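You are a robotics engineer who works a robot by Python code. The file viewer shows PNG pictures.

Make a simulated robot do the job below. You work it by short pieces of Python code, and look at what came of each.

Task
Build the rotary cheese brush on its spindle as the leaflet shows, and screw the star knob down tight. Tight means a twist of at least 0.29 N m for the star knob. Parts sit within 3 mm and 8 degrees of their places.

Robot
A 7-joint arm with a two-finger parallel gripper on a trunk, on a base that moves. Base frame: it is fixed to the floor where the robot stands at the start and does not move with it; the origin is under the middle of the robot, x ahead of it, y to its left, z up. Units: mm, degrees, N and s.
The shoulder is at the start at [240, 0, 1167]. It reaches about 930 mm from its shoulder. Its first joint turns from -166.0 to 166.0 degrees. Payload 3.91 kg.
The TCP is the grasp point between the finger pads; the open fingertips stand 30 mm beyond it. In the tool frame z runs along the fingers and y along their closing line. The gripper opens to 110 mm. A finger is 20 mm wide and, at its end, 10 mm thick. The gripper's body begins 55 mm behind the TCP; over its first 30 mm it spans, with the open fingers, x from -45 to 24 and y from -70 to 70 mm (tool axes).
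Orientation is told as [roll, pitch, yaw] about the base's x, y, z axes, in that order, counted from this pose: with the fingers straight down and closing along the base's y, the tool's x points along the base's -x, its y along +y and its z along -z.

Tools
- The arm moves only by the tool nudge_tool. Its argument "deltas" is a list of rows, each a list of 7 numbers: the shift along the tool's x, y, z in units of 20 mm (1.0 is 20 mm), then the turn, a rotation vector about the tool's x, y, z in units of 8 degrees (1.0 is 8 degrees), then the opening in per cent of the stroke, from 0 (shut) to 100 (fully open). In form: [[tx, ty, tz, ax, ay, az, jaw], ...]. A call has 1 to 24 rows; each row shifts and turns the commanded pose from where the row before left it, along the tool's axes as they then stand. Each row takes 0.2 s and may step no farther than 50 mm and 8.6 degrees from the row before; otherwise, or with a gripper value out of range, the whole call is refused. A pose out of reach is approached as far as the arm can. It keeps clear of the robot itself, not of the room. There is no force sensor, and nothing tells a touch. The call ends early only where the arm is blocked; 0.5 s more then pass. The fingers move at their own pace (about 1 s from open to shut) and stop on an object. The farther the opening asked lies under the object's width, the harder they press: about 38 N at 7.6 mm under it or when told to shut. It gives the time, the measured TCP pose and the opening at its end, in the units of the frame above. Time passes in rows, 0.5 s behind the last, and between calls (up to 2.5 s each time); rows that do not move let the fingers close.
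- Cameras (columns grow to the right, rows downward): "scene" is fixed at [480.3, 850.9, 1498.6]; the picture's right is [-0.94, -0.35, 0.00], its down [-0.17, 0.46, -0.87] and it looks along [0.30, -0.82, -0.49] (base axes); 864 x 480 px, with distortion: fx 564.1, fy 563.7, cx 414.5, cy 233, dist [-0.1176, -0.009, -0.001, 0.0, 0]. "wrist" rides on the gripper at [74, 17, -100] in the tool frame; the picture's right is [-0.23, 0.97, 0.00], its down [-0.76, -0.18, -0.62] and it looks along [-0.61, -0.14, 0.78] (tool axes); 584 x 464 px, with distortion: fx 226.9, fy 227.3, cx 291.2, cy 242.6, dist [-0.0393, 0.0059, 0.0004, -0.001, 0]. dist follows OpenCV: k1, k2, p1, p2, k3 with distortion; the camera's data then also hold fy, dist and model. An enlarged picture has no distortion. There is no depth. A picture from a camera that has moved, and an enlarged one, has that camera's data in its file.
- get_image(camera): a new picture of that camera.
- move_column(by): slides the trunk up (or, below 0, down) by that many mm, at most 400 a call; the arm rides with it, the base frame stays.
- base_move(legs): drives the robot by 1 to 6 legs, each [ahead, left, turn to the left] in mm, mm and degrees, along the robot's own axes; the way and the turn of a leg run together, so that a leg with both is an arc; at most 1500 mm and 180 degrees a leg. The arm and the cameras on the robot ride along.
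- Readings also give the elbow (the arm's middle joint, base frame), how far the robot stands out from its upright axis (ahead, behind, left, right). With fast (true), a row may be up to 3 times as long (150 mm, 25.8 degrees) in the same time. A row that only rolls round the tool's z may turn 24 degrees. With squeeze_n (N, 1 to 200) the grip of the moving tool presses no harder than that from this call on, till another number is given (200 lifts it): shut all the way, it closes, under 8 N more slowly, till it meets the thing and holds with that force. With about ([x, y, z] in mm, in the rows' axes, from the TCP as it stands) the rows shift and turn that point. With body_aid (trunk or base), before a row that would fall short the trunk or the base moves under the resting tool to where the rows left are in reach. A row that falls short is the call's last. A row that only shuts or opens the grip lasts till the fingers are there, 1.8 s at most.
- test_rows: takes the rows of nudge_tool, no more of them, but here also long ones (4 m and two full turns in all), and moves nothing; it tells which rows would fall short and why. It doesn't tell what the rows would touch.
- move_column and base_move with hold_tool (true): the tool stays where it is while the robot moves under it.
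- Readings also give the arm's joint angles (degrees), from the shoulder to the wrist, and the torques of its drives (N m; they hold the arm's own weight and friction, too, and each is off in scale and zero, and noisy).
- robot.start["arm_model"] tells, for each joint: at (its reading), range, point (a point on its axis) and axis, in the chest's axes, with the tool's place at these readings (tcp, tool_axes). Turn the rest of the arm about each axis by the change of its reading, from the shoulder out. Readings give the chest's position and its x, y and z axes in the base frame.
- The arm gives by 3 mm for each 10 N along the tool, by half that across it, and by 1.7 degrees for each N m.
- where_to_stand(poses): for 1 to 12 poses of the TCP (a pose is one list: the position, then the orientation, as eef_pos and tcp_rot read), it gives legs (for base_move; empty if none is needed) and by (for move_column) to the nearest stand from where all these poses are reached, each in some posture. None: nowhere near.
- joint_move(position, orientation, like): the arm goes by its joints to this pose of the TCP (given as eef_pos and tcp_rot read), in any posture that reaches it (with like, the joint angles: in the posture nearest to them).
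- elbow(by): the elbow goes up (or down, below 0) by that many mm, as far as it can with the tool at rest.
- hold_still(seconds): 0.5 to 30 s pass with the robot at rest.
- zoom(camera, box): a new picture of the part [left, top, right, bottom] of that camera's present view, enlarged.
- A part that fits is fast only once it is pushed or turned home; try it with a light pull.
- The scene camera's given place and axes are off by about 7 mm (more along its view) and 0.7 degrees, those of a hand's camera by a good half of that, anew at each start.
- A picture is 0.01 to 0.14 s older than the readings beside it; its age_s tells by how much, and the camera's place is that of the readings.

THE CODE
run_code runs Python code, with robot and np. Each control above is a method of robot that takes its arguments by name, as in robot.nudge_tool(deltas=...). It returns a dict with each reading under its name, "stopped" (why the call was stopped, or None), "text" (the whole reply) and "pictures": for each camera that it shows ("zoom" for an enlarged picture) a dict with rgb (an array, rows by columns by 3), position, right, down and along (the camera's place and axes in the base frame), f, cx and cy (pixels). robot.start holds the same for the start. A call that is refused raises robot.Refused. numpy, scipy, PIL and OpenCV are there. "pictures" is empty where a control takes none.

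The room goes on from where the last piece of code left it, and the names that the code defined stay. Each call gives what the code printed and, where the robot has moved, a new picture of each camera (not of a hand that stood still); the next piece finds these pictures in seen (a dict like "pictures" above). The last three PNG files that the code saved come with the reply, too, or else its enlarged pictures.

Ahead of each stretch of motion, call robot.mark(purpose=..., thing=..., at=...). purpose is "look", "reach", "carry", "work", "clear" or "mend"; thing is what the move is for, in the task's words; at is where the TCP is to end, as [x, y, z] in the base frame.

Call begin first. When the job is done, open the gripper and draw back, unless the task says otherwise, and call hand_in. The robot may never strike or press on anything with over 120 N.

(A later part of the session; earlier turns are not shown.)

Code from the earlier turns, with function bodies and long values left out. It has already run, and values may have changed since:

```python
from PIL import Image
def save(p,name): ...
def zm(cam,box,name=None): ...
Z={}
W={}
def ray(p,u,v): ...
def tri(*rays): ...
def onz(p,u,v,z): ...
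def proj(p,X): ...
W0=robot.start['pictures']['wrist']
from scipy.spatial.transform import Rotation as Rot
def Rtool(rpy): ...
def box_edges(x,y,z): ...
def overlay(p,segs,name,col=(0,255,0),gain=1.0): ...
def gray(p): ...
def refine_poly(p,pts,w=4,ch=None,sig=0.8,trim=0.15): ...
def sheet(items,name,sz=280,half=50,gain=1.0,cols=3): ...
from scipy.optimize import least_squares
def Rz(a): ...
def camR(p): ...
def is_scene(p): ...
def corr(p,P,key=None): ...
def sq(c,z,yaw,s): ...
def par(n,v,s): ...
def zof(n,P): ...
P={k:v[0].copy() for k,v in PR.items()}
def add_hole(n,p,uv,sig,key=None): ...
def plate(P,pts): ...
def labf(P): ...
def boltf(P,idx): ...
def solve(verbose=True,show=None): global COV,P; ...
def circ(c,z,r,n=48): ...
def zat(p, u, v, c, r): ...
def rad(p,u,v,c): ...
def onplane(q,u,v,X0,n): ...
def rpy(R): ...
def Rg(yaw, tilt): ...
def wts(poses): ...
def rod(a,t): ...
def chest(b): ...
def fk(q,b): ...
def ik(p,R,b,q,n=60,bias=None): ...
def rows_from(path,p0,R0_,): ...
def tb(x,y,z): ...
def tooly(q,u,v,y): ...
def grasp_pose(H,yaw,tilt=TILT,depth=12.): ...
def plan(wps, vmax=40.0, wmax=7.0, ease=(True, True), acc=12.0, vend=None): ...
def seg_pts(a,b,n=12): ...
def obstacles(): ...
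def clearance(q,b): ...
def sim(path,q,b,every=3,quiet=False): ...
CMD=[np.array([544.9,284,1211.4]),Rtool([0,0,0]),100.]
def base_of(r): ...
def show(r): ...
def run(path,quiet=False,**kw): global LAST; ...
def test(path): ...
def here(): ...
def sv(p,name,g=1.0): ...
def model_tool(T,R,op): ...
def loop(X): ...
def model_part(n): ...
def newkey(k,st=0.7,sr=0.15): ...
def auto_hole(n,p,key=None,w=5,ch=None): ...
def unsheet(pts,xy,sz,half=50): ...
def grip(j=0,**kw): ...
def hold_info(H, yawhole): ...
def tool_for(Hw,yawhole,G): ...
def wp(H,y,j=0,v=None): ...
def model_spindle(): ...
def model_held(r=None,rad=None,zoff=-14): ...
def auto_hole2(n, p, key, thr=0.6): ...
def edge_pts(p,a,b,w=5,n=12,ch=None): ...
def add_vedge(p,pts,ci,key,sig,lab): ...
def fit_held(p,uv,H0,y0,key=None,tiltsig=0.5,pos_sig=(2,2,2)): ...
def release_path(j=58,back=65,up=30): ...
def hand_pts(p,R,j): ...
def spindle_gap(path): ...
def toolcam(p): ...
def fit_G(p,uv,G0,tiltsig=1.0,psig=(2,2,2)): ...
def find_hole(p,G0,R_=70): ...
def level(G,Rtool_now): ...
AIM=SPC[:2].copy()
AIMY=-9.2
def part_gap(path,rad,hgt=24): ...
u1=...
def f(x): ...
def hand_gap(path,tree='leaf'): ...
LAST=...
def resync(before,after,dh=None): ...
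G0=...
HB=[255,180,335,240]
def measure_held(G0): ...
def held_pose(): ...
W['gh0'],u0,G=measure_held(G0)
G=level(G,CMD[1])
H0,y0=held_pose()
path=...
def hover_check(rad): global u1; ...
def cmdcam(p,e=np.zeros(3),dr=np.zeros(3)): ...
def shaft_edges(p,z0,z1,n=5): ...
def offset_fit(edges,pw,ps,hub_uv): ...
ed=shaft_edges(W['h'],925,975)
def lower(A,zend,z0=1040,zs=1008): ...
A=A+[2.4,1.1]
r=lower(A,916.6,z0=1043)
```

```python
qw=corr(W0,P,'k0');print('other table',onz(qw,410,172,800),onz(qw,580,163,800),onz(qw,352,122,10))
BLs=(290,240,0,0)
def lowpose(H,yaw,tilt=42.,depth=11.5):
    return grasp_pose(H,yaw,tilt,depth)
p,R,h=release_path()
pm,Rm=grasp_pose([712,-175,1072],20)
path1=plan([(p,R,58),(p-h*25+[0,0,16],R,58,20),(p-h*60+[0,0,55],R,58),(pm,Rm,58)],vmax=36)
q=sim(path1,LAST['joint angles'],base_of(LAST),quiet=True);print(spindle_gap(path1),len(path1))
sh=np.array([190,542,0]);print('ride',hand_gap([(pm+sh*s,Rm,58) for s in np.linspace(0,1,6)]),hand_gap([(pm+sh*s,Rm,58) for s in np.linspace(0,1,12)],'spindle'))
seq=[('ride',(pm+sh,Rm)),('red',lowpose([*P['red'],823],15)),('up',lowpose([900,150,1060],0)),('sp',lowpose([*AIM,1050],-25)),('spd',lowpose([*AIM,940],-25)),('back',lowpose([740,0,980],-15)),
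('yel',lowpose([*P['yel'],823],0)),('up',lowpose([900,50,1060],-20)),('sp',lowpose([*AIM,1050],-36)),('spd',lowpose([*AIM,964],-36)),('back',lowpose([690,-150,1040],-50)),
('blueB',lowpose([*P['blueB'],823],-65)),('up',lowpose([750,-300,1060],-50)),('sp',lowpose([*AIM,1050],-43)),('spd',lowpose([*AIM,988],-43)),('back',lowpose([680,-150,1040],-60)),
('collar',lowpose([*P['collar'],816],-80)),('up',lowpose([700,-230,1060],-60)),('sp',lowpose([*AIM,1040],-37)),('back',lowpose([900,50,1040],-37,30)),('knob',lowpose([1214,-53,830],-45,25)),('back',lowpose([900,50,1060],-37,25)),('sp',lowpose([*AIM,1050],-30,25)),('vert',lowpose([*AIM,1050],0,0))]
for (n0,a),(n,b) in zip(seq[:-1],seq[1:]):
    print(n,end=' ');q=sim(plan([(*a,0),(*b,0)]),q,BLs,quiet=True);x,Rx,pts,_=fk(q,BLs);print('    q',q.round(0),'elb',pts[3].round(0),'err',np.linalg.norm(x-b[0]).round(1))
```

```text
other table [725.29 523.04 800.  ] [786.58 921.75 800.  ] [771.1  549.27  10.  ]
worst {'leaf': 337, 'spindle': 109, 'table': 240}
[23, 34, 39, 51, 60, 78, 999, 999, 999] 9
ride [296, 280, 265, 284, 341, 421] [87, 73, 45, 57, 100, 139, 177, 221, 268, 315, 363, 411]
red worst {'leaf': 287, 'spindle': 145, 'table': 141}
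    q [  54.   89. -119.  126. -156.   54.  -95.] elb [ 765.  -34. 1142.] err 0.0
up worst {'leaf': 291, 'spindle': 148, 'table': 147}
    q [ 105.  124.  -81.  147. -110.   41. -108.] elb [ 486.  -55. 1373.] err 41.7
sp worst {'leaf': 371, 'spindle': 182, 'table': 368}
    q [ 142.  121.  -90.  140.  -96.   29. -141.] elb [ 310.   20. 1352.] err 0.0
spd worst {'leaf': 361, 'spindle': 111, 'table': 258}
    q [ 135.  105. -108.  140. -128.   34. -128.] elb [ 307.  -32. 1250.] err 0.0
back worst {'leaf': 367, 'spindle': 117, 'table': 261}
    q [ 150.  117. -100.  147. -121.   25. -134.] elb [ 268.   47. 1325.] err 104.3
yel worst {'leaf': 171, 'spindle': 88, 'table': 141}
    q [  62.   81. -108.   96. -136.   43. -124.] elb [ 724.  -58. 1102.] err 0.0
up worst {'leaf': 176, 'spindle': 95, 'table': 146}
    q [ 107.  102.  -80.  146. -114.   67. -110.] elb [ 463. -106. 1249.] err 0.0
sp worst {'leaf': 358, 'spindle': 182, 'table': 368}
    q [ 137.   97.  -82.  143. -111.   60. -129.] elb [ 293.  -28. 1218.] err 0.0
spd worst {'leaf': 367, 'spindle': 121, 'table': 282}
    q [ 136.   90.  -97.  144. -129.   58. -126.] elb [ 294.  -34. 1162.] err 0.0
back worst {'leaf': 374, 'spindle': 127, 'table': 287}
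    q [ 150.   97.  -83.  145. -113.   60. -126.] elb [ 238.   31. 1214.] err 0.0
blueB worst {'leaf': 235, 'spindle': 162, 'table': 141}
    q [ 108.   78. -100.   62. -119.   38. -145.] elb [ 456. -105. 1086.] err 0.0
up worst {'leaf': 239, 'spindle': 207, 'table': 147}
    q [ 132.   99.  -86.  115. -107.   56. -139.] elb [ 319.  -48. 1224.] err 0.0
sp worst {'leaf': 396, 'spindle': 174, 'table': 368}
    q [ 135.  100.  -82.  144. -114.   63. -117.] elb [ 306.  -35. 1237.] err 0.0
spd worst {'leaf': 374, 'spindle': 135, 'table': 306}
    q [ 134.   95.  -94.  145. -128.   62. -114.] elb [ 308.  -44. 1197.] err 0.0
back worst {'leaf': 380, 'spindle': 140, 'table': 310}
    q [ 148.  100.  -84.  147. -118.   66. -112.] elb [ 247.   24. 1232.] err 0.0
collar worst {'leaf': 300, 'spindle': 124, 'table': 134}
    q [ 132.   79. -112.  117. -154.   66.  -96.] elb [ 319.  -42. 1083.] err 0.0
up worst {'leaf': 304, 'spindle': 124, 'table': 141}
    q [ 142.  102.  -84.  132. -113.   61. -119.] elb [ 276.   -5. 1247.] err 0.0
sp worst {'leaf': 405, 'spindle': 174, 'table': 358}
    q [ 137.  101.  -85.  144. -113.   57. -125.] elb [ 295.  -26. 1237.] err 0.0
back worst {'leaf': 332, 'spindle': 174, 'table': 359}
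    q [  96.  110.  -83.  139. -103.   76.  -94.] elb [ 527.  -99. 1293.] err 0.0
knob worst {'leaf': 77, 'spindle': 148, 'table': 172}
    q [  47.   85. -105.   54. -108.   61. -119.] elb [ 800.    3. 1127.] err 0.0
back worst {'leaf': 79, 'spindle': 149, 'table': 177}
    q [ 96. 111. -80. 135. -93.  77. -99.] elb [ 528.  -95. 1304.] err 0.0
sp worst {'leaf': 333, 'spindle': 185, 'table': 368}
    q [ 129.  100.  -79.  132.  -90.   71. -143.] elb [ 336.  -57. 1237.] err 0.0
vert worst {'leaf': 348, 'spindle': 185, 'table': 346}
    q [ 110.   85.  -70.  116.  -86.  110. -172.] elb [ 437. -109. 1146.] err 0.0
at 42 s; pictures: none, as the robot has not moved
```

```python
L1=(135,150,0,0)
p,R,h=release_path()
pm,Rm=grasp_pose([800,-125,1072],20)
path1=plan([(p,R,58),(p-h*14+[0,0,28],R,58,22),(p-h*16+[0,0,105],R,58),(pm,Rm,58)],vmax=36)
q=sim(path1,LAST['joint angles'],base_of(LAST),quiet=True);print(spindle_gap(path1),hand_gap(path1,'spindle'),len(path1),q)
sh=np.array([35,452,0]);print('ride',hand_gap([(pm+sh*s,Rm,58) for s in np.linspace(0,1,6)]),hand_gap([(pm+sh*s,Rm,58) for s in np.linspace(0,1,12)],'spindle'))
seq=[('ride',(pm+sh,Rm)),('red',lowpose([*P['red'],823],20)),('up',lowpose([900,100,1060],0)),('sp',lowpose([*AIM,1050],-20)),('spd',lowpose([*AIM,940],-20)),('back',lowpose([765,-100,1070],-20)),('back',lowpose([900,50,1040],-10)),
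('yel',lowpose([*P['yel'],823],0)),('up',lowpose([900,50,1060],-20)),('sp',lowpose([*AIM,1050],-36)),('spd',lowpose([*AIM,964],-36)),('back',lowpose([760,-110,1070],-36)),('back',lowpose([730,-300,1040],-50)),
('blueB',lowpose([*P['blueB'],823],-55)),('up',lowpose([750,-300,1060],-45)),('sp',lowpose([*AIM,1050],-33)),('spd',lowpose([*AIM,988],-33)),('back',lowpose([740,-130,1070],-33)),('back',lowpose([690,-260,1000],-20,20)),
('collar',lowpose([*P['collar'],816],-10,0)),('up',lowpose([700,-230,1060],-30,0)),('sp',lowpose([*AIM,1040],-56,0))]
for (n0,a),(n,b) in zip(seq[:-1],seq[1:]):
    print(n,end=' ');q=sim(plan([(*a,0),(*b,0)]),q,L1,quiet=True);x,Rx,pts,_=fk(q,L1);print('    q',q.round(0),'elb',pts[3].round(0),'err',np.linalg.norm(x-b[0]).round(1))
```

```text
worst {'leaf': 338, 'spindle': 108, 'table': 243}
[21, 34, 34, 34, 36, 999, 999, 999] [21, 33, 35, 34, 36, 34, 42, 47] 8 [  47.58  112.05  -86.44  132.92 -113.43   63.49 -101.39]
ride [228, 236, 248, 285, 342, 410] [47, 58, 67, 90, 116, 145, 178, 214, 252, 291, 330, 369]
red worst {'leaf': 319, 'spindle': 170, 'table': 141}
    q [  32.   88. -114.   93. -137.   42. -111.] elb [ 697.  -12. 1138.] err 0.0
up worst {'leaf': 321, 'spindle': 170, 'table': 147}
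    q [  73.  115.  -92.  127. -112.   52. -109.] elb [ 506. -151. 1320.] err 0.0
sp worst {'leaf': 369, 'spindle': 181, 'table': 368}
    q [ 108.  115.  -90.  136. -112.   47. -115.] elb [ 305. -172. 1318.] err 0.0
spd worst {'leaf': 363, 'spindle': 111, 'table': 258}
    q [ 103.  102. -106.  135. -136.   50. -106.] elb [ 327. -202. 1234.] err 0.0
back worst {'leaf': 367, 'spindle': 114, 'table': 265}
    q [ 111.  118.  -86.  137. -108.   46. -115.] elb [ 294. -158. 1339.] err 0.0
back worst {'leaf': 344, 'spindle': 194, 'table': 358}
    q [  74.  115.  -96.  127. -116.   54. -101.] elb [ 497. -155. 1319.] err 0.0
yel worst {'leaf': 176, 'spindle': 141, 'table': 141}
    q [  29.   85. -114.   56. -112.   33. -133.] elb [ 703.    4. 1124.] err 0.0
up worst {'leaf': 179, 'spindle': 145, 'table': 146}
    q [  71.  119.  -95.  126. -113.   61.  -91.] elb [ 511. -137. 1341.] err 0.0
sp worst {'leaf': 358, 'spindle': 182, 'table': 368}
    q [ 102.  120.  -92.  137. -116.   58.  -91.] elb [ 346. -163. 1347.] err 0.0
spd worst {'leaf': 367, 'spindle': 121, 'table': 282}
    q [  96.  111. -106.  137. -134.   60.  -83.] elb [ 374. -191. 1289.] err 0.0
back worst {'leaf': 372, 'spindle': 126, 'table': 290}
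    q [ 106.  123.  -88.  138. -112.   56.  -93.] elb [ 324. -148. 1366.] err 0.0
back worst {'leaf': 403, 'spindle': 189, 'table': 358}
    q [ 111.  117. -100.  119. -114.   49. -104.] elb [ 292. -164. 1327.] err 0.0
blueB worst {'leaf': 247, 'spindle': 208, 'table': 141}
    q [  93.   90. -120.   70. -118.   30. -122.] elb [ 385. -211. 1153.] err 0.0
up worst {'leaf': 251, 'spindle': 215, 'table': 147}
    q [ 110.  120. -100.  116. -107.   45. -112.] elb [ 302. -159. 1342.] err 0.0
sp worst {'leaf': 401, 'spindle': 178, 'table': 368}
    q [ 103.  123.  -93.  137. -116.   52.  -93.] elb [ 341. -154. 1360.] err 0.0
spd worst {'leaf': 381, 'spindle': 136, 'table': 306}
    q [  98.  116. -103.  137. -129.   55.  -87.] elb [ 362. -179. 1317.] err 0.0
back worst {'leaf': 386, 'spindle': 141, 'table': 312}
    q [ 113.  124.  -88.  139. -111.   49. -100.] elb [ 289. -137. 1370.] err 0.0
back worst {'leaf': 410, 'spindle': 204, 'table': 347}
    q [ 112.  116. -101.  112.  -75.   52. -163.] elb [ 284. -166. 1318.] err 0.0
collar worst {'leaf': 287, 'spindle': 194, 'table': 170}
    q [  99.   92. -110.   93.  -90.   70. -172.] elb [ 350. -211. 1165.] err 0.0
up worst {'leaf': 290, 'spindle': 182, 'table': 177}
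    q [ 102.  110.  -90.  101.  -70.   87. -151.] elb [ 341. -188. 1292.] err 0.0
sp worst {'leaf': 343, 'spindle': 176, 'table': 368}
    q [  88.  114.  -94.  107.  -68.   80. -108.] elb [ 423. -178. 1312.] err 0.0
at 42 s; pictures: none, as the robot has not moved
```

```python
robot.mark(purpose='clear',thing='yellow brush ring',at=[float(x) for x in pm])
r=grip(58,quiet=True);print(r['opening'])
Hr=np.r_[P['red'],823.];pr,Rr=grasp_pose(Hr,20,depth=11.5)
if test(path1):
    r=run(path1)
    robot.mark(purpose='reach',thing='red brush ring',at=[float(x) for x in pr])
    before=LAST
    r=robot.base_move(legs=[[35,452,0]]);print(r['text']);LAST=r;resync(before,LAST)
    Z['st']=zm('scene',[405,205,495,295]);overlay(corr(Z['st'],P),model_spindle()+circ(P['sp'],P['zsh'][0]+66,22)+circ(P['sp'],P['zsh'][0]+4,69),'z2.png',gain=1.3)
```

```text
63.8
test: every row is in reach
{'stopped': None, 'time_s': 45.5, 'eef_pos': [784.9, -129.5, 1088.0], 'tcp_rot': [-0.1, -41.8, 20.1], 'opening': 63.8, 'joint angles': [47.5, 107.7, -84.2, 133.3, -114.1, 67.8, -103.4], 'joint torques': [-0.34, 11.94, 7.33, -1.29, -0.76, -0.23, -0.12], 'elbow': [596.1, -531.4, 1280.5], 'trunk travel left (down, up)': [-683.0, -1.0], 'robot x, y, heading': [101.2, -305.4, -0.1], 'stands out': [726.0, 340.0, 340.0, 340.0], 'chest position': [239.0, -301.6, 1167.3]}
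cmd [ 788.12 -129.32 1088.99] [  0. -42.  20.] err [-3.22 -0.18 -0.99] [-0.14  0.16  0.03]
time_s: 49.7
eef_pos: [822.2, 315.4, 1088.0]
tcp_rot: [-0.2, -41.8, 20.1]
opening: 63.8
joint angles: [47.5, 107.7, -84.3, 133.4, -114.2, 67.8, -103.4]
joint torques: [-0.59, 11.29, 6.66, -1.78, -0.7, -0.18, -0.1]
elbow: [628.1, -85.5, 1281.2]
trunk travel left (down, up): [-683.0, -1.0]
robot x, y, heading: [131.1, 143.1, -0.3]
stands out: [727.0, 340.0, 340.0, 340.0]
chest position: [274.7, 145.4, 1168.6]
chest axes: [[1.0, -0.003, -0.0001], [0.003, 1.0, -0.0003], [0.0001, 0.0003, 1.0]]
resync -0.13332662351247052 [ 37.   447.14   0.65] [ 824.82  315.98 1089.64] [-2.62 -0.58 -1.64]
at 50 s; pictures: scene, wrist, z2.png
```

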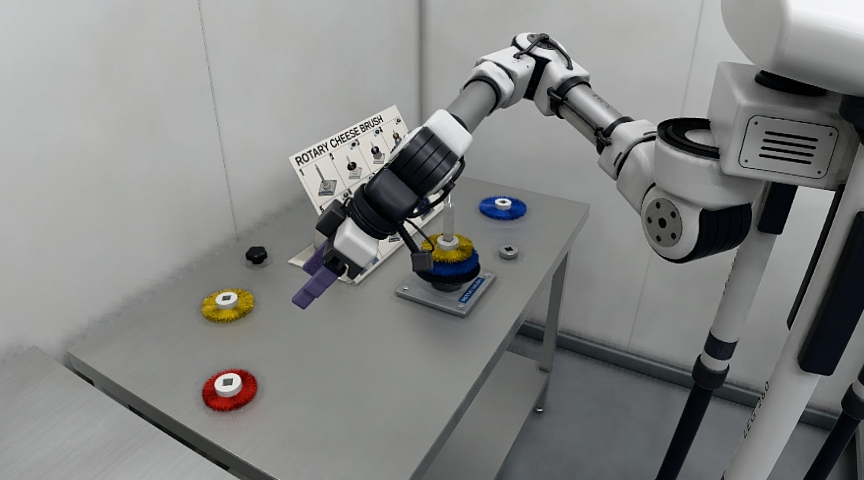

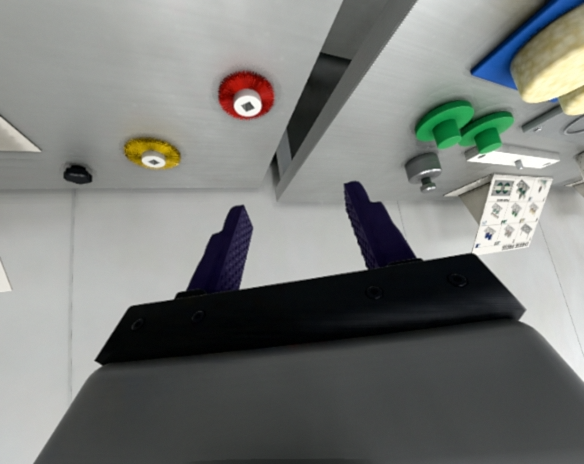

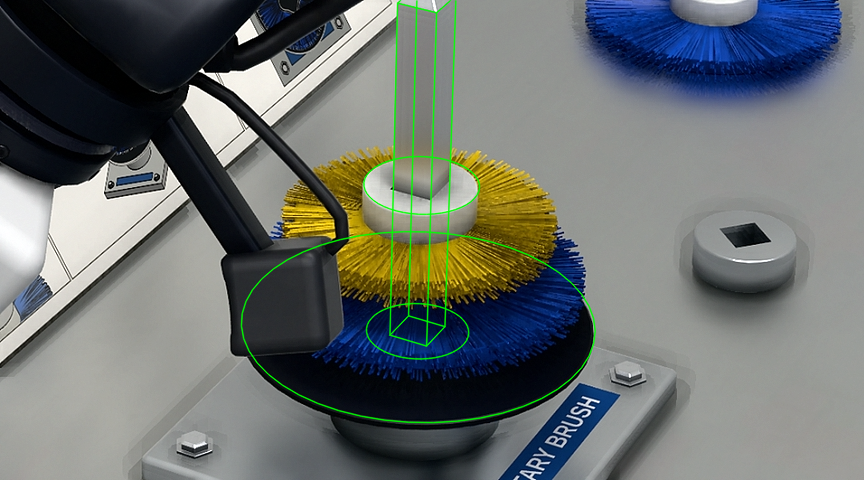

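```python
CMD[0]=CMD[0]+[-2.3,-0.5,-0.8]
newkey('k4');W['kn4']=zm('wrist',[55,155,102,192]);W['r4']=zm('wrist',[222,82,272,122]);W['y4']=zm('wrist',[130,140,180,180])
ur=auto_hole2('red',W['r4'],'k4');uy=auto_hole2('yel',W['y4'],'k4')
add_hole('red',W['r4'],ur,1.2,'k4');add_hole('yel',W['y4'],uy,1.2,'k4');solve(show=['red','yel','k4_t','k4_r','sp'])
sv(W['kn4'],'z2.png',2.5);sv(Z['knob'],'z3.png',3.5)
Hr=np.r_[P['red'],823.];pr,Rr=grasp_pose(Hr,20,depth=12)
path=plan([here(),(pr+[-35,-3,95],Rr,58),(pr+[-5,0,35],Rr,58,28),(pr+[0,0,10],Rr,58,18),(pr,Rr,58,9)],vmax=38)
sim(path,LAST['joint angles'],base_of(LAST),quiet=True)
if test(path):
    r=run(path)
    G0=hold_info(Hr,P['red_y'][0]);W['gh0'],u0,G=measure_held(G0)
    sheet([(W['gh0'],u0),(W['r4'],ur),(W['y4'],uy)],'z1.png',cols=3,sz=300)
```

```text
red [1020.78, 315.21] +- [0.94, 0.89]
yel [1170.58, 117.02] +- [1.13, 1.09]
sp [775.83, -109.96] +- [0.71, 0.94]
k4_t [-0.01, 0.03, 0.07] +- [0.57, 0.6, 0.63]
k4_r [0.04, 0.01, -0.08] +- [0.1, 0.1, 0.09]
cost 23.391231935533618 [('black', 0.2), ('red', 0.1), ('yel', 0.2), ('blueA', 0.2), ('blueB', 0.1), ('collar', 0.1), ('black', 0.5), ('blueA', 0.5), ('blueB', 0.2), ('collar', 0.6), ('label', 0.3), ('label', 0.3), ('bolts', 0.6), ('bolts', 2.4), ('shaftfoot', 1.3), ('shafttop', 1.3), ('studtop', 0.7), ('tipL', 3.1), ('tipR', 3.2), ('wtipL', 4.7), ('black', 0.3), ('red', 0.3), ('yel', 0.3), ('bolt', 0.8), ('pad1', 0.5), ('blueA', 0.4), ('yel', 0.2), ('bolt', 3.7), ('bolt', 1.3), ('yel2', 0.1), ('red', 0.3), ('yel', 0.1)]
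worst {'leaf': 313, 'spindle': 154, 'table': 140}
test: every row is in reach
{'stopped': None, 'time_s': 52.6, 'eef_pos': [1008.7, 309.9, 842.8], 'tcp_rot': [-0.1, -42.0, 20.1], 'opening': 63.8, 'joint angles': [32.5, 85.0, -109.9, 93.4, -136.8, 44.7, -114.5], 'joint torques': [-1.29, 15.1, 6.33, 0.21, -0.09, -0.36, -0.06], 'elbow': [692.4, -18.5, 1117.5], 'trunk travel left (down, up)': [-683.0, -1.0], 'robot x, y, heading': [131.1, 143.3, -0.3], 'stands out': [913.0, 340.0, 340.0, 340.0], 'chest position': [274.2, 143.8, 1162.4]}
cmd [1008.9   310.89  839.99] [  0. -42.  20.] err [-0.2  -0.99  2.81] [-0.07 -0.03  0.03]
in-hand offset [ 1.04 -0.08 -1.73 -0.    0.06 -0.15] +- [0.45 0.14 0.16 0.22 0.22 0.2 ] cost 0.5
at 53 s; pictures: scene, wrist, z2.png, z3.png, z1.png
```

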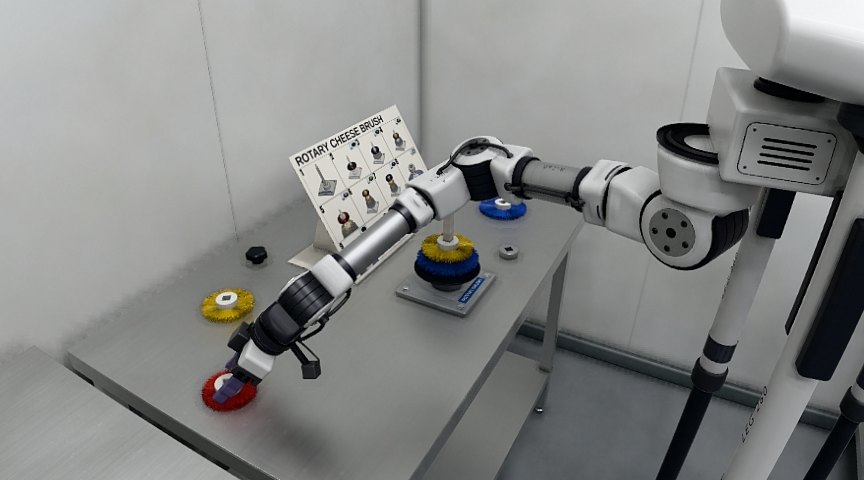

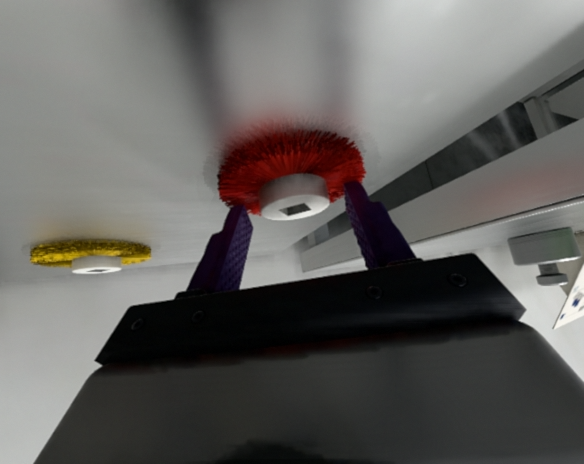

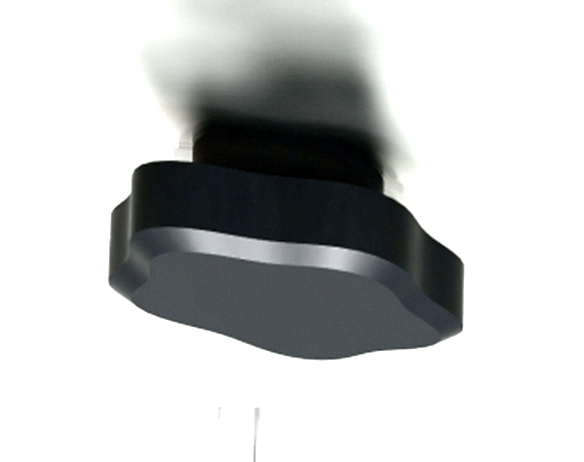

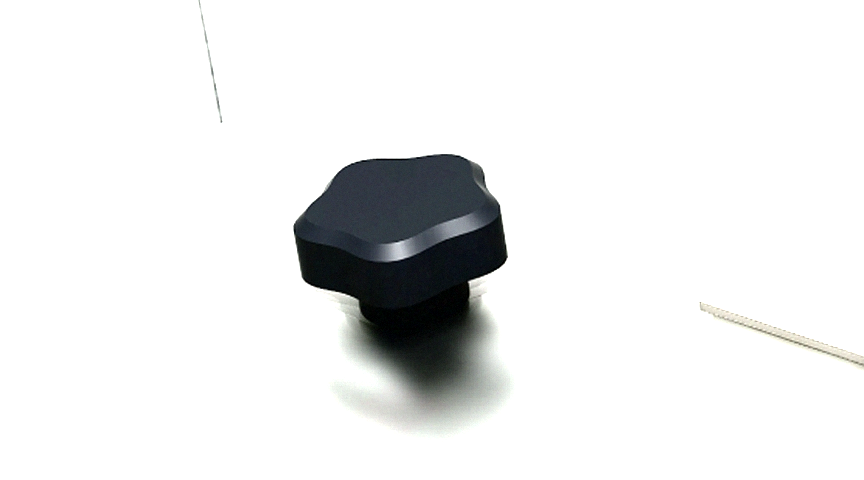

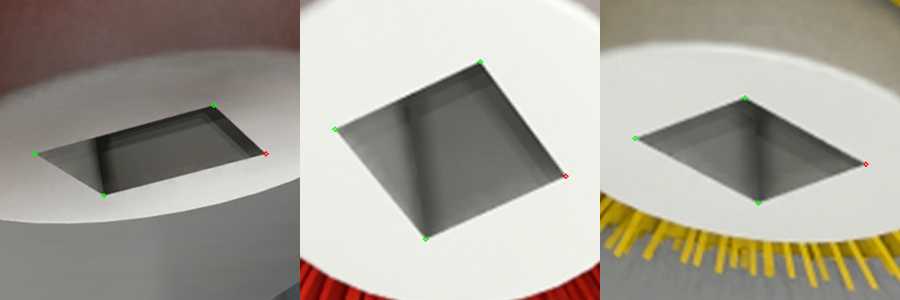

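```python
r=run([(CMD[0]+[0,0,2.0],CMD[1],58),(CMD[0]+[0,0,2.0],CMD[1],0)])
assert 40<r['opening']<45
G0=hold_info(Hr,P['red_y'][0])
W['gh0'],u0,G=measure_held(G0);G=level(G,CMD[1]);H0,y0=held_pose();print(H0,y0)
A=np.array([775.6,-110.0])
path=plan([here(),wp(H0+[-3,-3,40],y0,0,25),wp([930,150,985],y0-14),wp([815,-50,1068],AIMY+5),wp(np.r_[A,1050],AIMY,0,24)],vmax=40)
print(len(path));sim(path,LAST['joint angles'],base_of(LAST),quiet=True);print(part_gap(path,46),hand_gap(path))
if test(path):
    robot.mark(purpose='carry',thing='red brush ring',at=[float(x) for x in tool_for(np.r_[AIM,940],AIMY,G)[0]])
    r=run(path);hover_check(45)
```

```text
{'stopped': None, 'time_s': 54.0, 'eef_pos': [1008.5, 310.3, 842.9], 'tcp_rot': [-0.2, -42.0, 20.1], 'opening': 41.7, 'joint angles': [32.5, 85.1, -109.9, 93.4, -136.7, 44.7, -114.6], 'joint torques': [-0.72, 15.02, 7.03, 0.55, -0.07, -0.17, -0.12], 'elbow': [692.4, -18.5, 1117.5], 'trunk travel left (down, up)': [-676.0, 6.0], 'robot x, y, heading': [131.1, 143.3, -0.3], 'stands out': [909.0, 340.0, 340.0, 340.0], 'chest position': [274.3, 143.9, 1162.3]}
cmd [1008.9   310.89  841.99] [  0. -42.  20.] err [-0.4  -0.59  0.91] [-0.14 -0.05 -0.03]
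in-hand offset [ 1.07 -0.51  0.21  0.01 -0.11  0.31] +- [0.45 0.14 0.16 0.22 0.22 0.2 ] cost 0.2
[1021.96  315.33  823.21] 31.2558281138427
19
worst {'leaf': 317, 'spindle': 157, 'table': 151}
[(445, 324), (443, 323), (437, 318), (414, 299), (382, 272), (347, 246), (311, 220), (274, 199), (239, 182), (203, 173), (168, 169), (131, 172), (94, 181), (55, 193), (26, 204), (23, 210), (17, 215), (11, 218), (8, 219)] [287, 290, 290, 279, 263, 249, 240, 232, 217, 207, 204, 209, 220, 235, 244, 250, 255, 258, 259]
test: every row is in reach
{'stopped': None, 'time_s': 58.8, 'eef_pos': [763.5, -104.4, 1069.5], 'tcp_rot': [-0.1, -41.9, -20.1], 'opening': 41.7, 'joint angles': [107.3, 104.6, -85.8, 136.3, -113.2, 57.6, -118.3], 'joint torques': [-0.05, 11.29, 7.35, -1.67, -0.51, -0.43, -0.12], 'elbow': [303.7, -199.0, 1260.6], 'trunk travel left (down, up)': [-682.0, 0.0], 'robot x, y, heading': [131.1, 143.3, -0.3], 'stands out': [665.0, 340.0, 340.0, 416.0], 'chest position': [273.8, 144.8, 1168.3]}
cmd [ 762.79 -104.9  1068.78] [  0.   -42.   -20.46] err [0.71 0.5  0.72] [-0.04  0.12  0.29]
in-hand offset [ 0.25 -0.08 -0.07  0.03 -0.07 -0.03] +- [0.45 0.14 0.16 0.22 0.22 0.2 ] cost 0.0
slip px 0.4934800674100188
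at 59 s; pictures: scene, wrist, z1.png, z2.png
```

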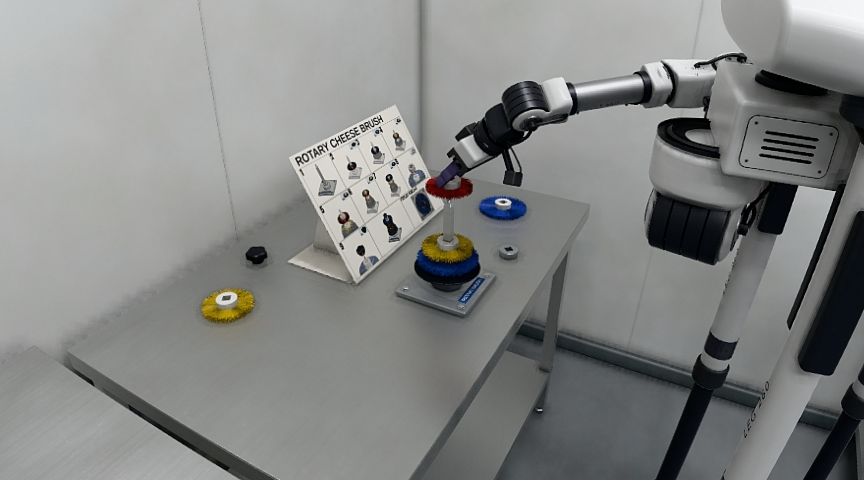

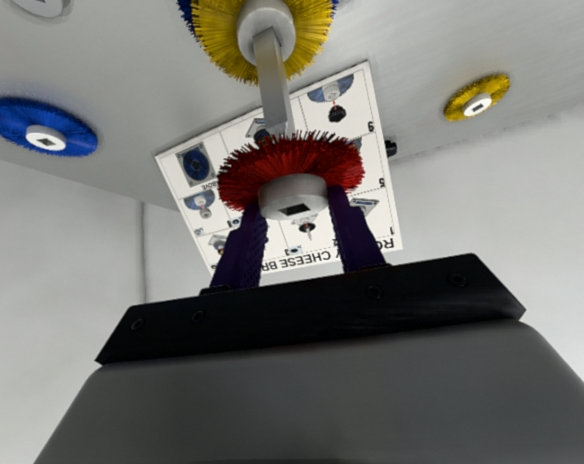

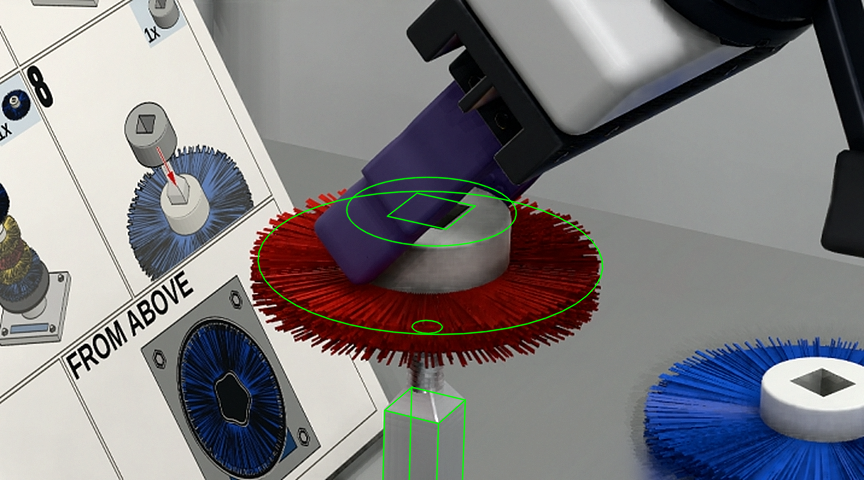

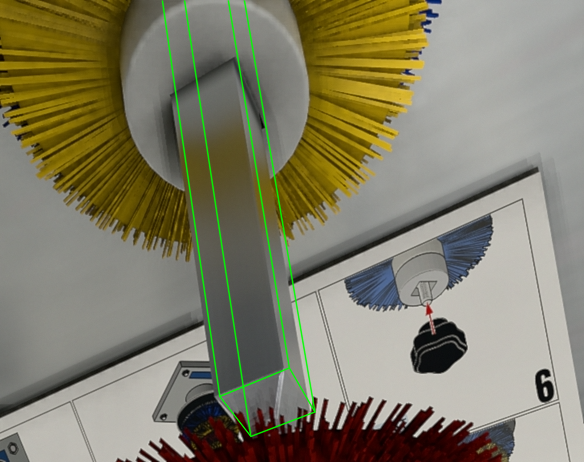

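```python
ed=shaft_edges(W['h'],945,985)
d=offset_fit(ed,W['h'],Z['h'],[(510.5,245)])
assert np.linalg.norm(d)<4
A=A-d*0.85
r=lower(A,939.4,z0=1043)
```

```text
tool error [ 1.    0.53  0.72 -0.   -0.02 -0.01] reading [0.71 0.5  0.72] res [ 0.25  0.62 -0.15  0.34 -0.17 -1.61  0.13 -0.   -0.01 -0.02  0.01  0.28  0.03 -0.   -0.02 -0.1  -0.05]
part minus spindle [0.76 0.49]
{'stopped': None, 'time_s': 61.2, 'eef_pos': [760.9, -105.7, 959.3], 'tcp_rot': [-0.2, -41.9, -20.1], 'opening': 41.7, 'joint angles': [104.8, 93.8, -102.3, 136.2, -135.2, 56.6, -112.8], 'joint torques': [-0.51, 11.6, 7.05, 0.44, -0.74, -0.51, -0.16], 'elbow': [317.8, -212.2, 1186.4], 'trunk travel left (down, up)': [-682.0, 0.0], 'robot x, y, heading': [131.1, 143.3, -0.3], 'stands out': [664.0, 340.0, 340.0, 422.0], 'chest position': [274.9, 144.8, 1169.4]}
cmd [ 762.14 -105.32  958.18] [  0.   -42.   -20.46] err [-1.24 -0.38  1.12] [-0.1   0.15  0.22]
at 61 s; pictures: scene, wrist, z1.png, z3.png
```

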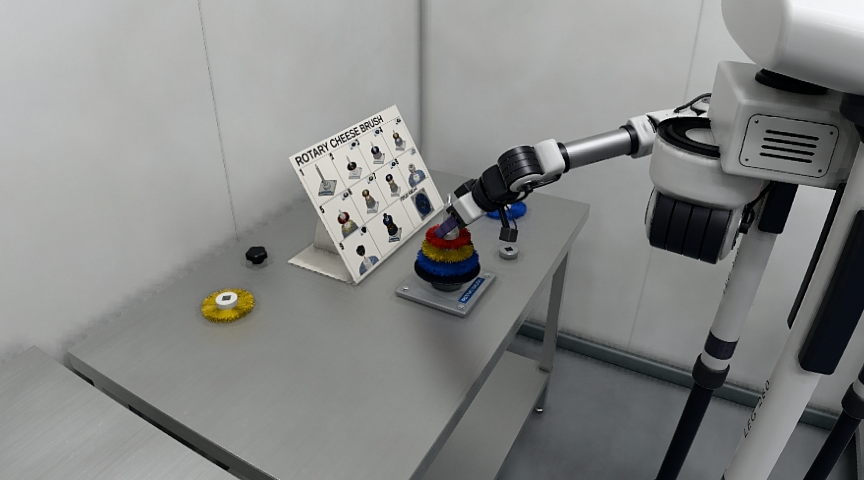

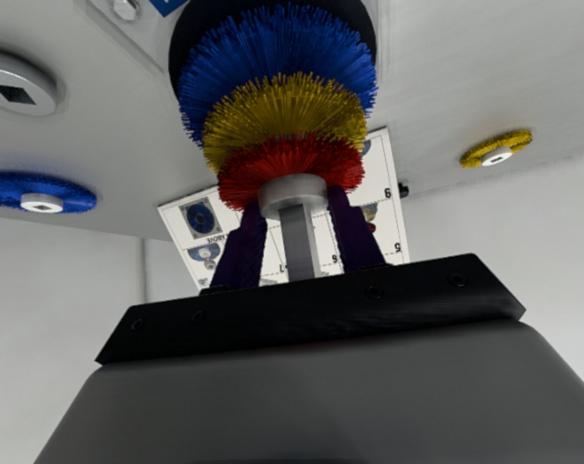

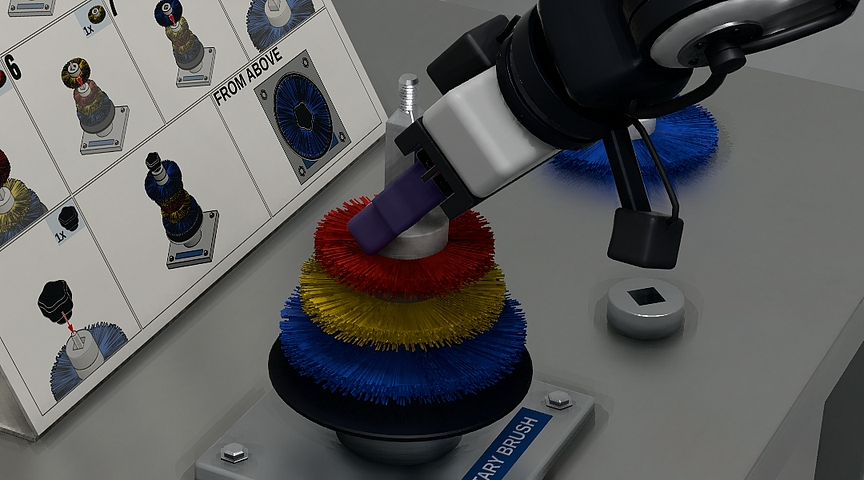

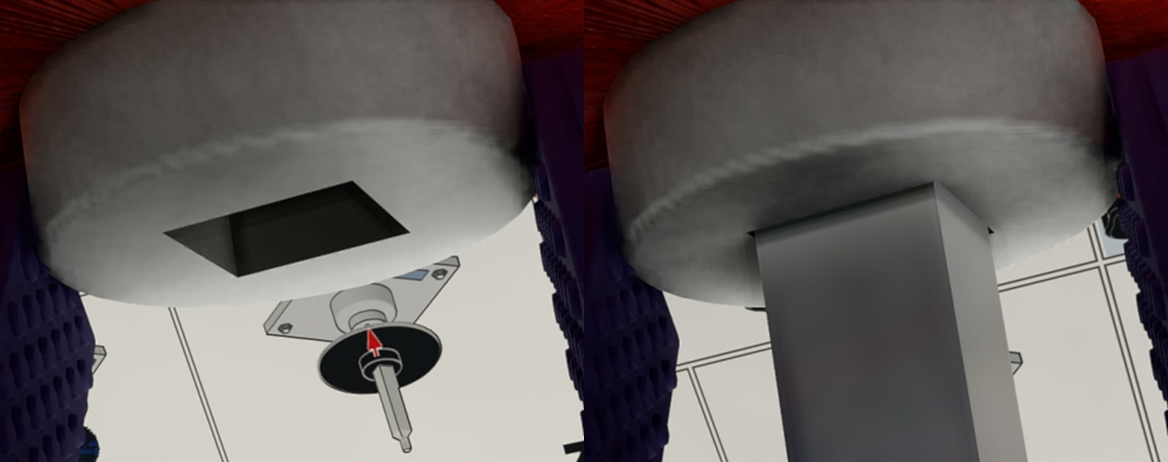

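```python
newkey('k5');W['b5']=zm('wrist',[15,182,70,222]);W['c5']=zm('wrist',[0,70,60,120]);W['y5']=zm('wrist',[472,135,522,175])
ub=auto_hole2('blueB',W['b5'],'k5');uy=auto_hole2('yel',W['y5'],'k5')
sheet([(W['b5'],ub),(W['y5'],uy)],'z2.png',cols=2,sz=300)
p,R,h=release_path()
Hy=np.r_[P['yel'],823.];py,Ry=grasp_pose(Hy,0,depth=10.3)
path=plan([(p,R,58),(p-h*10+[0,0,28],R,58,22),(p-h*10+[0,0,92],R,58),(*grasp_pose([830,-40,1065],-14),58),(*grasp_pose([1000,85,985],-3),58),(py+[-30,0,70],Ry,58),(py+[-5,0,30],Ry,58,28),(py+[0,0,9],Ry,58,18),(py,Ry,58,9)],vmax=40)
print(len(path));sim(path,LAST['joint angles'],base_of(LAST),quiet=True);print(hand_gap(path,'spindle'),hand_gap(path))
robot.mark(purpose='clear',thing='red brush ring',at=[float(x) for x in p-h*10+[0,0,92]])
r=grip(58,quiet=True);print(r['opening'])
if test(path):
    robot.mark(purpose='reach',thing='yellow brush ring',at=[float(x) for x in py])
    r=run(path)
    G0=hold_info(Hy,P['yel_y'][0]);W['gh0'],u0,G=measure_held(G0)
    sheet([(W['gh0'],u0)],'z1.png',cols=1,sz=300)
```

```text
22
worst {'leaf': 181, 'spindle': 119, 'table': 142}
[33, 34, 35, 36, 25, 37, 67, 98, 110, 131, 153, 173, 197, 225, 254, 277, 296, 308, 316, 320, 321, 321] [206, 220, 233, 250, 252, 241, 226, 204, 177, 151, 131, 117, 111, 115, 121, 119, 121, 121, 123, 126, 127, 128]
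64.1
test: every row is in reach
{'stopped': None, 'time_s': 66.9, 'eef_pos': [1156.7, 119.5, 842.3], 'tcp_rot': [-0.1, -41.9, 0.1], 'opening': 64.2, 'joint angles': [30.0, 81.2, -105.8, 55.7, -118.1, 37.1, -135.3], 'joint torques': [0.74, 19.1, 5.76, -0.49, -0.29, -0.38, -0.08], 'elbow': [697.3, -3.5, 1106.3], 'trunk travel left (down, up)': [-682.0, 0.0], 'robot x, y, heading': [131.1, 143.3, -0.3], 'stands out': [1050.0, 340.0, 340.0, 340.0], 'chest position': [274.7, 144.9, 1169.2]}
cmd [1157.94  117.02  841.69] [ -0. -42.  -0.] err [-1.24  2.48  0.61] [-0.07  0.1   0.03]
in-hand offset [-0.07 -1.94 -0.15 -0.11 -0.09  0.1 ] +- [0.39 0.27 0.16 0.22 0.22 0.2 ] cost 0.5
at 67 s; pictures: scene, wrist, z2.png, z1.png
```

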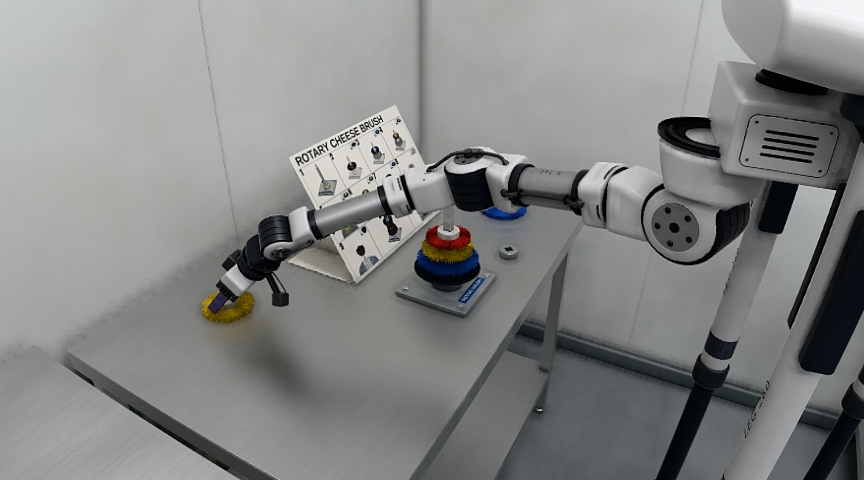

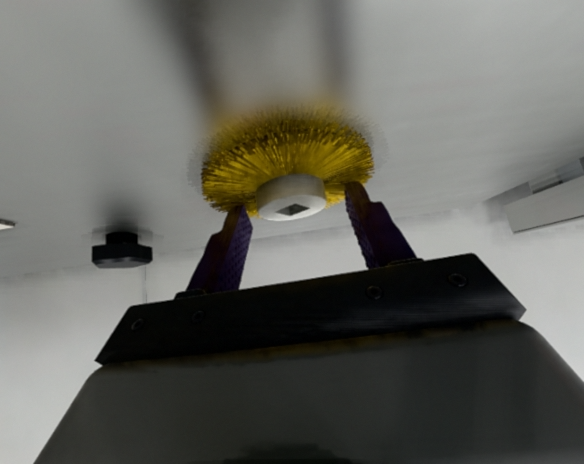

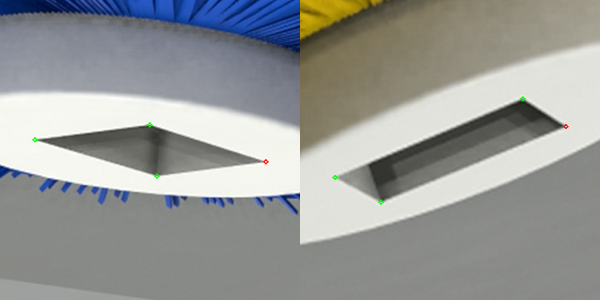

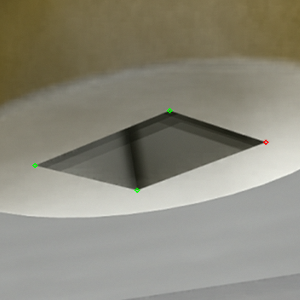

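```python
newkey('k6');W['kn6']=zm('wrist',[82,218,162,282],'z3.png')
add_hole('yel',W['gh0'],u0,1.2,'k6');add_hole('blueB',W['b5'],ub,1.2,'k5');add_hole('yel',W['y5'],uy,1.2,'k5')
r=grip(0)
assert 40<r['opening']<45
W['gh0'],u0,G=measure_held(G0);G=level(G,CMD[1]);H0,y0=held_pose();print(H0,y0)
A=np.array([775.4,-110.1])
path=plan([here(),wp(H0+[-5,0,40],y0,0,25),wp([1010,85,965],y0-8),wp([830,-55,1068],AIMY+6),wp(np.r_[A,1050],AIMY,0,24)],vmax=40)
print(len(path));sim(path,LAST['joint angles'],base_of(LAST),quiet=True);print(part_gap(path,53),hand_gap(path))
if test(path):
    robot.mark(purpose='carry',thing='yellow brush ring',at=[float(x) for x in tool_for(np.r_[AIM,964],AIMY,G)[0]])
    r=run(path);hover_check(52)
sv(W['kn6'],'z3.png',2.5)
```

```text
{'stopped': None, 'time_s': 68.2, 'eef_pos': [1156.7, 119.2, 842.3], 'tcp_rot': [0.1, -42.0, 0.1], 'opening': 42.3, 'joint angles': [30.0, 81.2, -105.8, 55.7, -118.2, 36.9, -135.2], 'joint torques': [-0.64, 18.47, 5.38, -0.11, -0.11, -0.27, -0.12], 'elbow': [698.6, -5.0, 1104.4], 'trunk travel left (down, up)': [-682.0, 0.0], 'robot x, y, heading': [131.1, 143.3, -0.3], 'stands out': [1050.0, 340.0, 340.0, 340.0], 'chest position': [274.6, 144.9, 1169.2]}
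cmd [1157.94  117.02  841.69] [ -0. -42.  -0.] err [-1.24  2.18  0.61] [0.07 0.   0.17]
in-hand offset [ 0.8  -0.81 -0.19 -0.16  0.05  0.23] +- [0.4  0.26 0.16 0.22 0.22 0.2 ] cost 0.2
[1171.67  116.67  822.81] 27.5215270630057
19
worst {'leaf': 182, 'spindle': 134, 'table': 150}
[(403, 202), (401, 195), (395, 183), (373, 161), (343, 136), (311, 116), (279, 102), (247, 96), (216, 96), (183, 102), (150, 115), (115, 131), (78, 152), (43, 174), (26, 188), (23, 198), (17, 206), (11, 212), (8, 214)] [127, 125, 122, 119, 115, 116, 127, 135, 136, 144, 158, 178, 198, 218, 232, 241, 249, 254, 256]
test: every row is in reach
{'stopped': None, 'time_s': 72.4, 'eef_pos': [765.5, -101.8, 1069.0], 'tcp_rot': [-0.4, -41.8, -36.2], 'opening': 42.3, 'joint angles': [100.2, 106.0, -86.1, 136.8, -118.4, 71.7, -97.3], 'joint torques': [-0.21, 11.72, 7.57, -1.65, -0.72, -0.1, -0.12], 'elbow': [347.4, -200.6, 1269.9], 'trunk travel left (down, up)': [-682.0, 0.0], 'robot x, y, heading': [131.1, 143.3, -0.3], 'stands out': [672.0, 340.0, 340.0, 422.0], 'chest position': [274.7, 145.0, 1168.5]}
cmd [ 764.61 -101.61 1068.88] [  0.   -42.   -36.72] err [ 0.89 -0.19  0.12] [-0.12  0.34  0.25]
in-hand offset [ 0.33 -0.23 -0.15 -0.14  0.06 -0.02] +- [0.4  0.27 0.16 0.22 0.22 0.2 ] cost 0.0
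slip px 0.462762574247904
at 72 s; pictures: scene, wrist, z1.png, z2.png, z3.png
```

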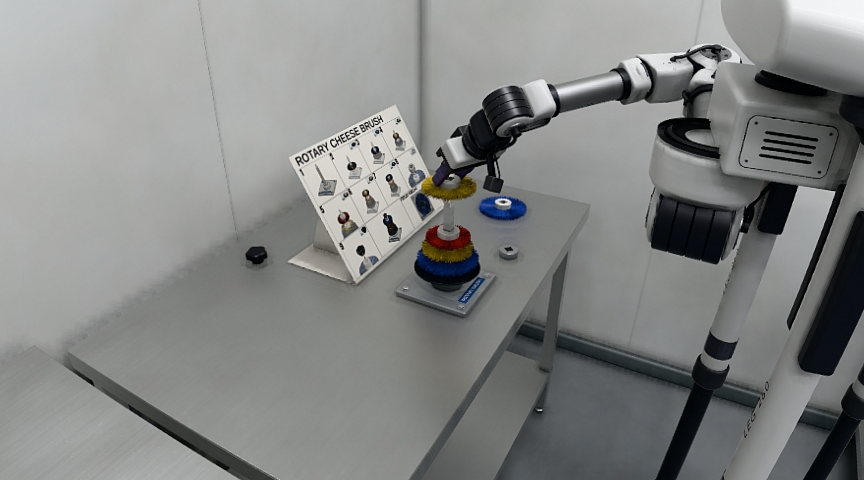

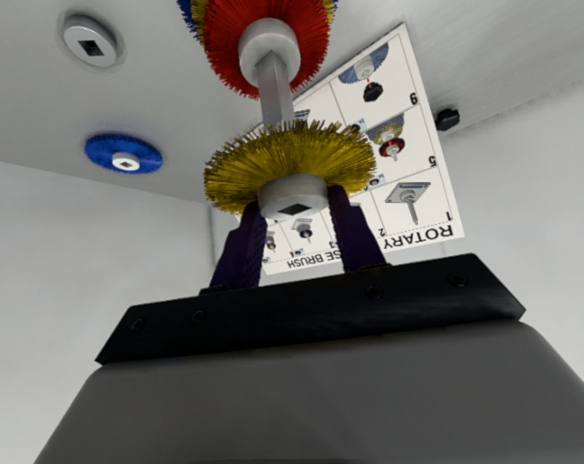

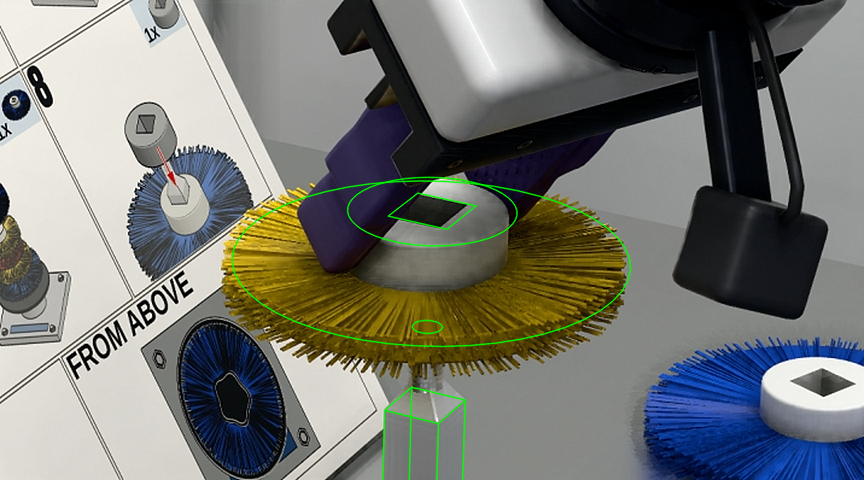

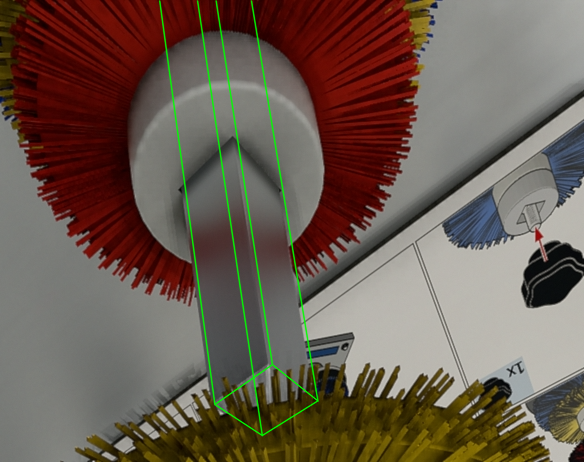

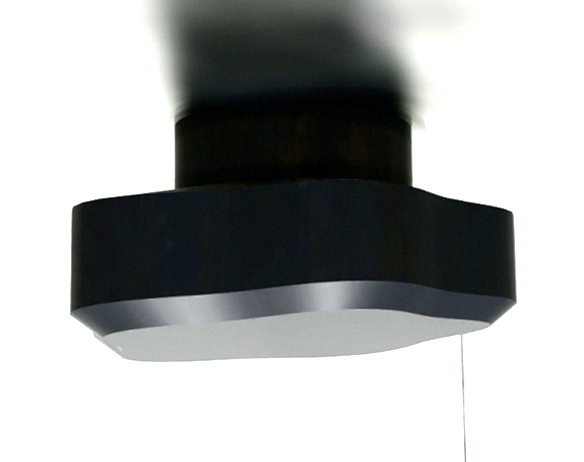

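```python
newkey('k7');W['c7']=zm('wrist',[62,20,122,70]);W['b7']=zm('wrist',[100,142,150,180]);W['kn7']=zm('wrist',[425,100,472,138])
uc=auto_hole2('collar',W['c7'],'k7');ub=auto_hole2('blueB',W['b7'],'k7');sheet([(W['c7'],uc),(W['b7'],ub)],'z2.png',cols=2,sz=300)
ed=shaft_edges(W['h'],962,986)
d=offset_fit(ed,W['h'],Z['h'],[(509,245)])
assert np.linalg.norm(d)<4
A=A-d*0.8
r=lower(A,963.4,z0=1043)
```

```text
tool error [ 1.77 -0.23  0.12 -0.04  0.01 -0.  ] reading [ 0.89 -0.19  0.12] res [ 0.09  0.04  0.11  0.17  0.24 -1.34 -0.53  0.04 -0.14  0.93 -0.18  0.88 -0.04  0.   -0.19  0.06 -0.02]
part minus spindle [ 1.34 -0.37]
{'stopped': None, 'time_s': 74.4, 'eef_pos': [763.3, -101.7, 983.8], 'tcp_rot': [-0.3, -41.9, -36.3], 'opening': 42.3, 'joint angles': [97.5, 99.7, -100.0, 137.7, -134.4, 70.5, -91.2], 'joint torques': [-0.84, 11.83, 7.23, -0.06, -0.33, 0.17, -0.19], 'elbow': [361.8, -213.0, 1223.0], 'trunk travel left (down, up)': [-682.0, 0.0], 'robot x, y, heading': [131.1, 143.3, -0.3], 'stands out': [670.0, 340.0, 340.0, 429.0], 'chest position': [274.8, 145.0, 1168.5]}
cmd [ 763.54 -101.32  982.28] [  0.   -42.   -36.72] err [-0.24 -0.38  1.52] [-0.12  0.21  0.22]
at 74 s; pictures: scene, wrist, z2.png, z1.png, z3.png
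```

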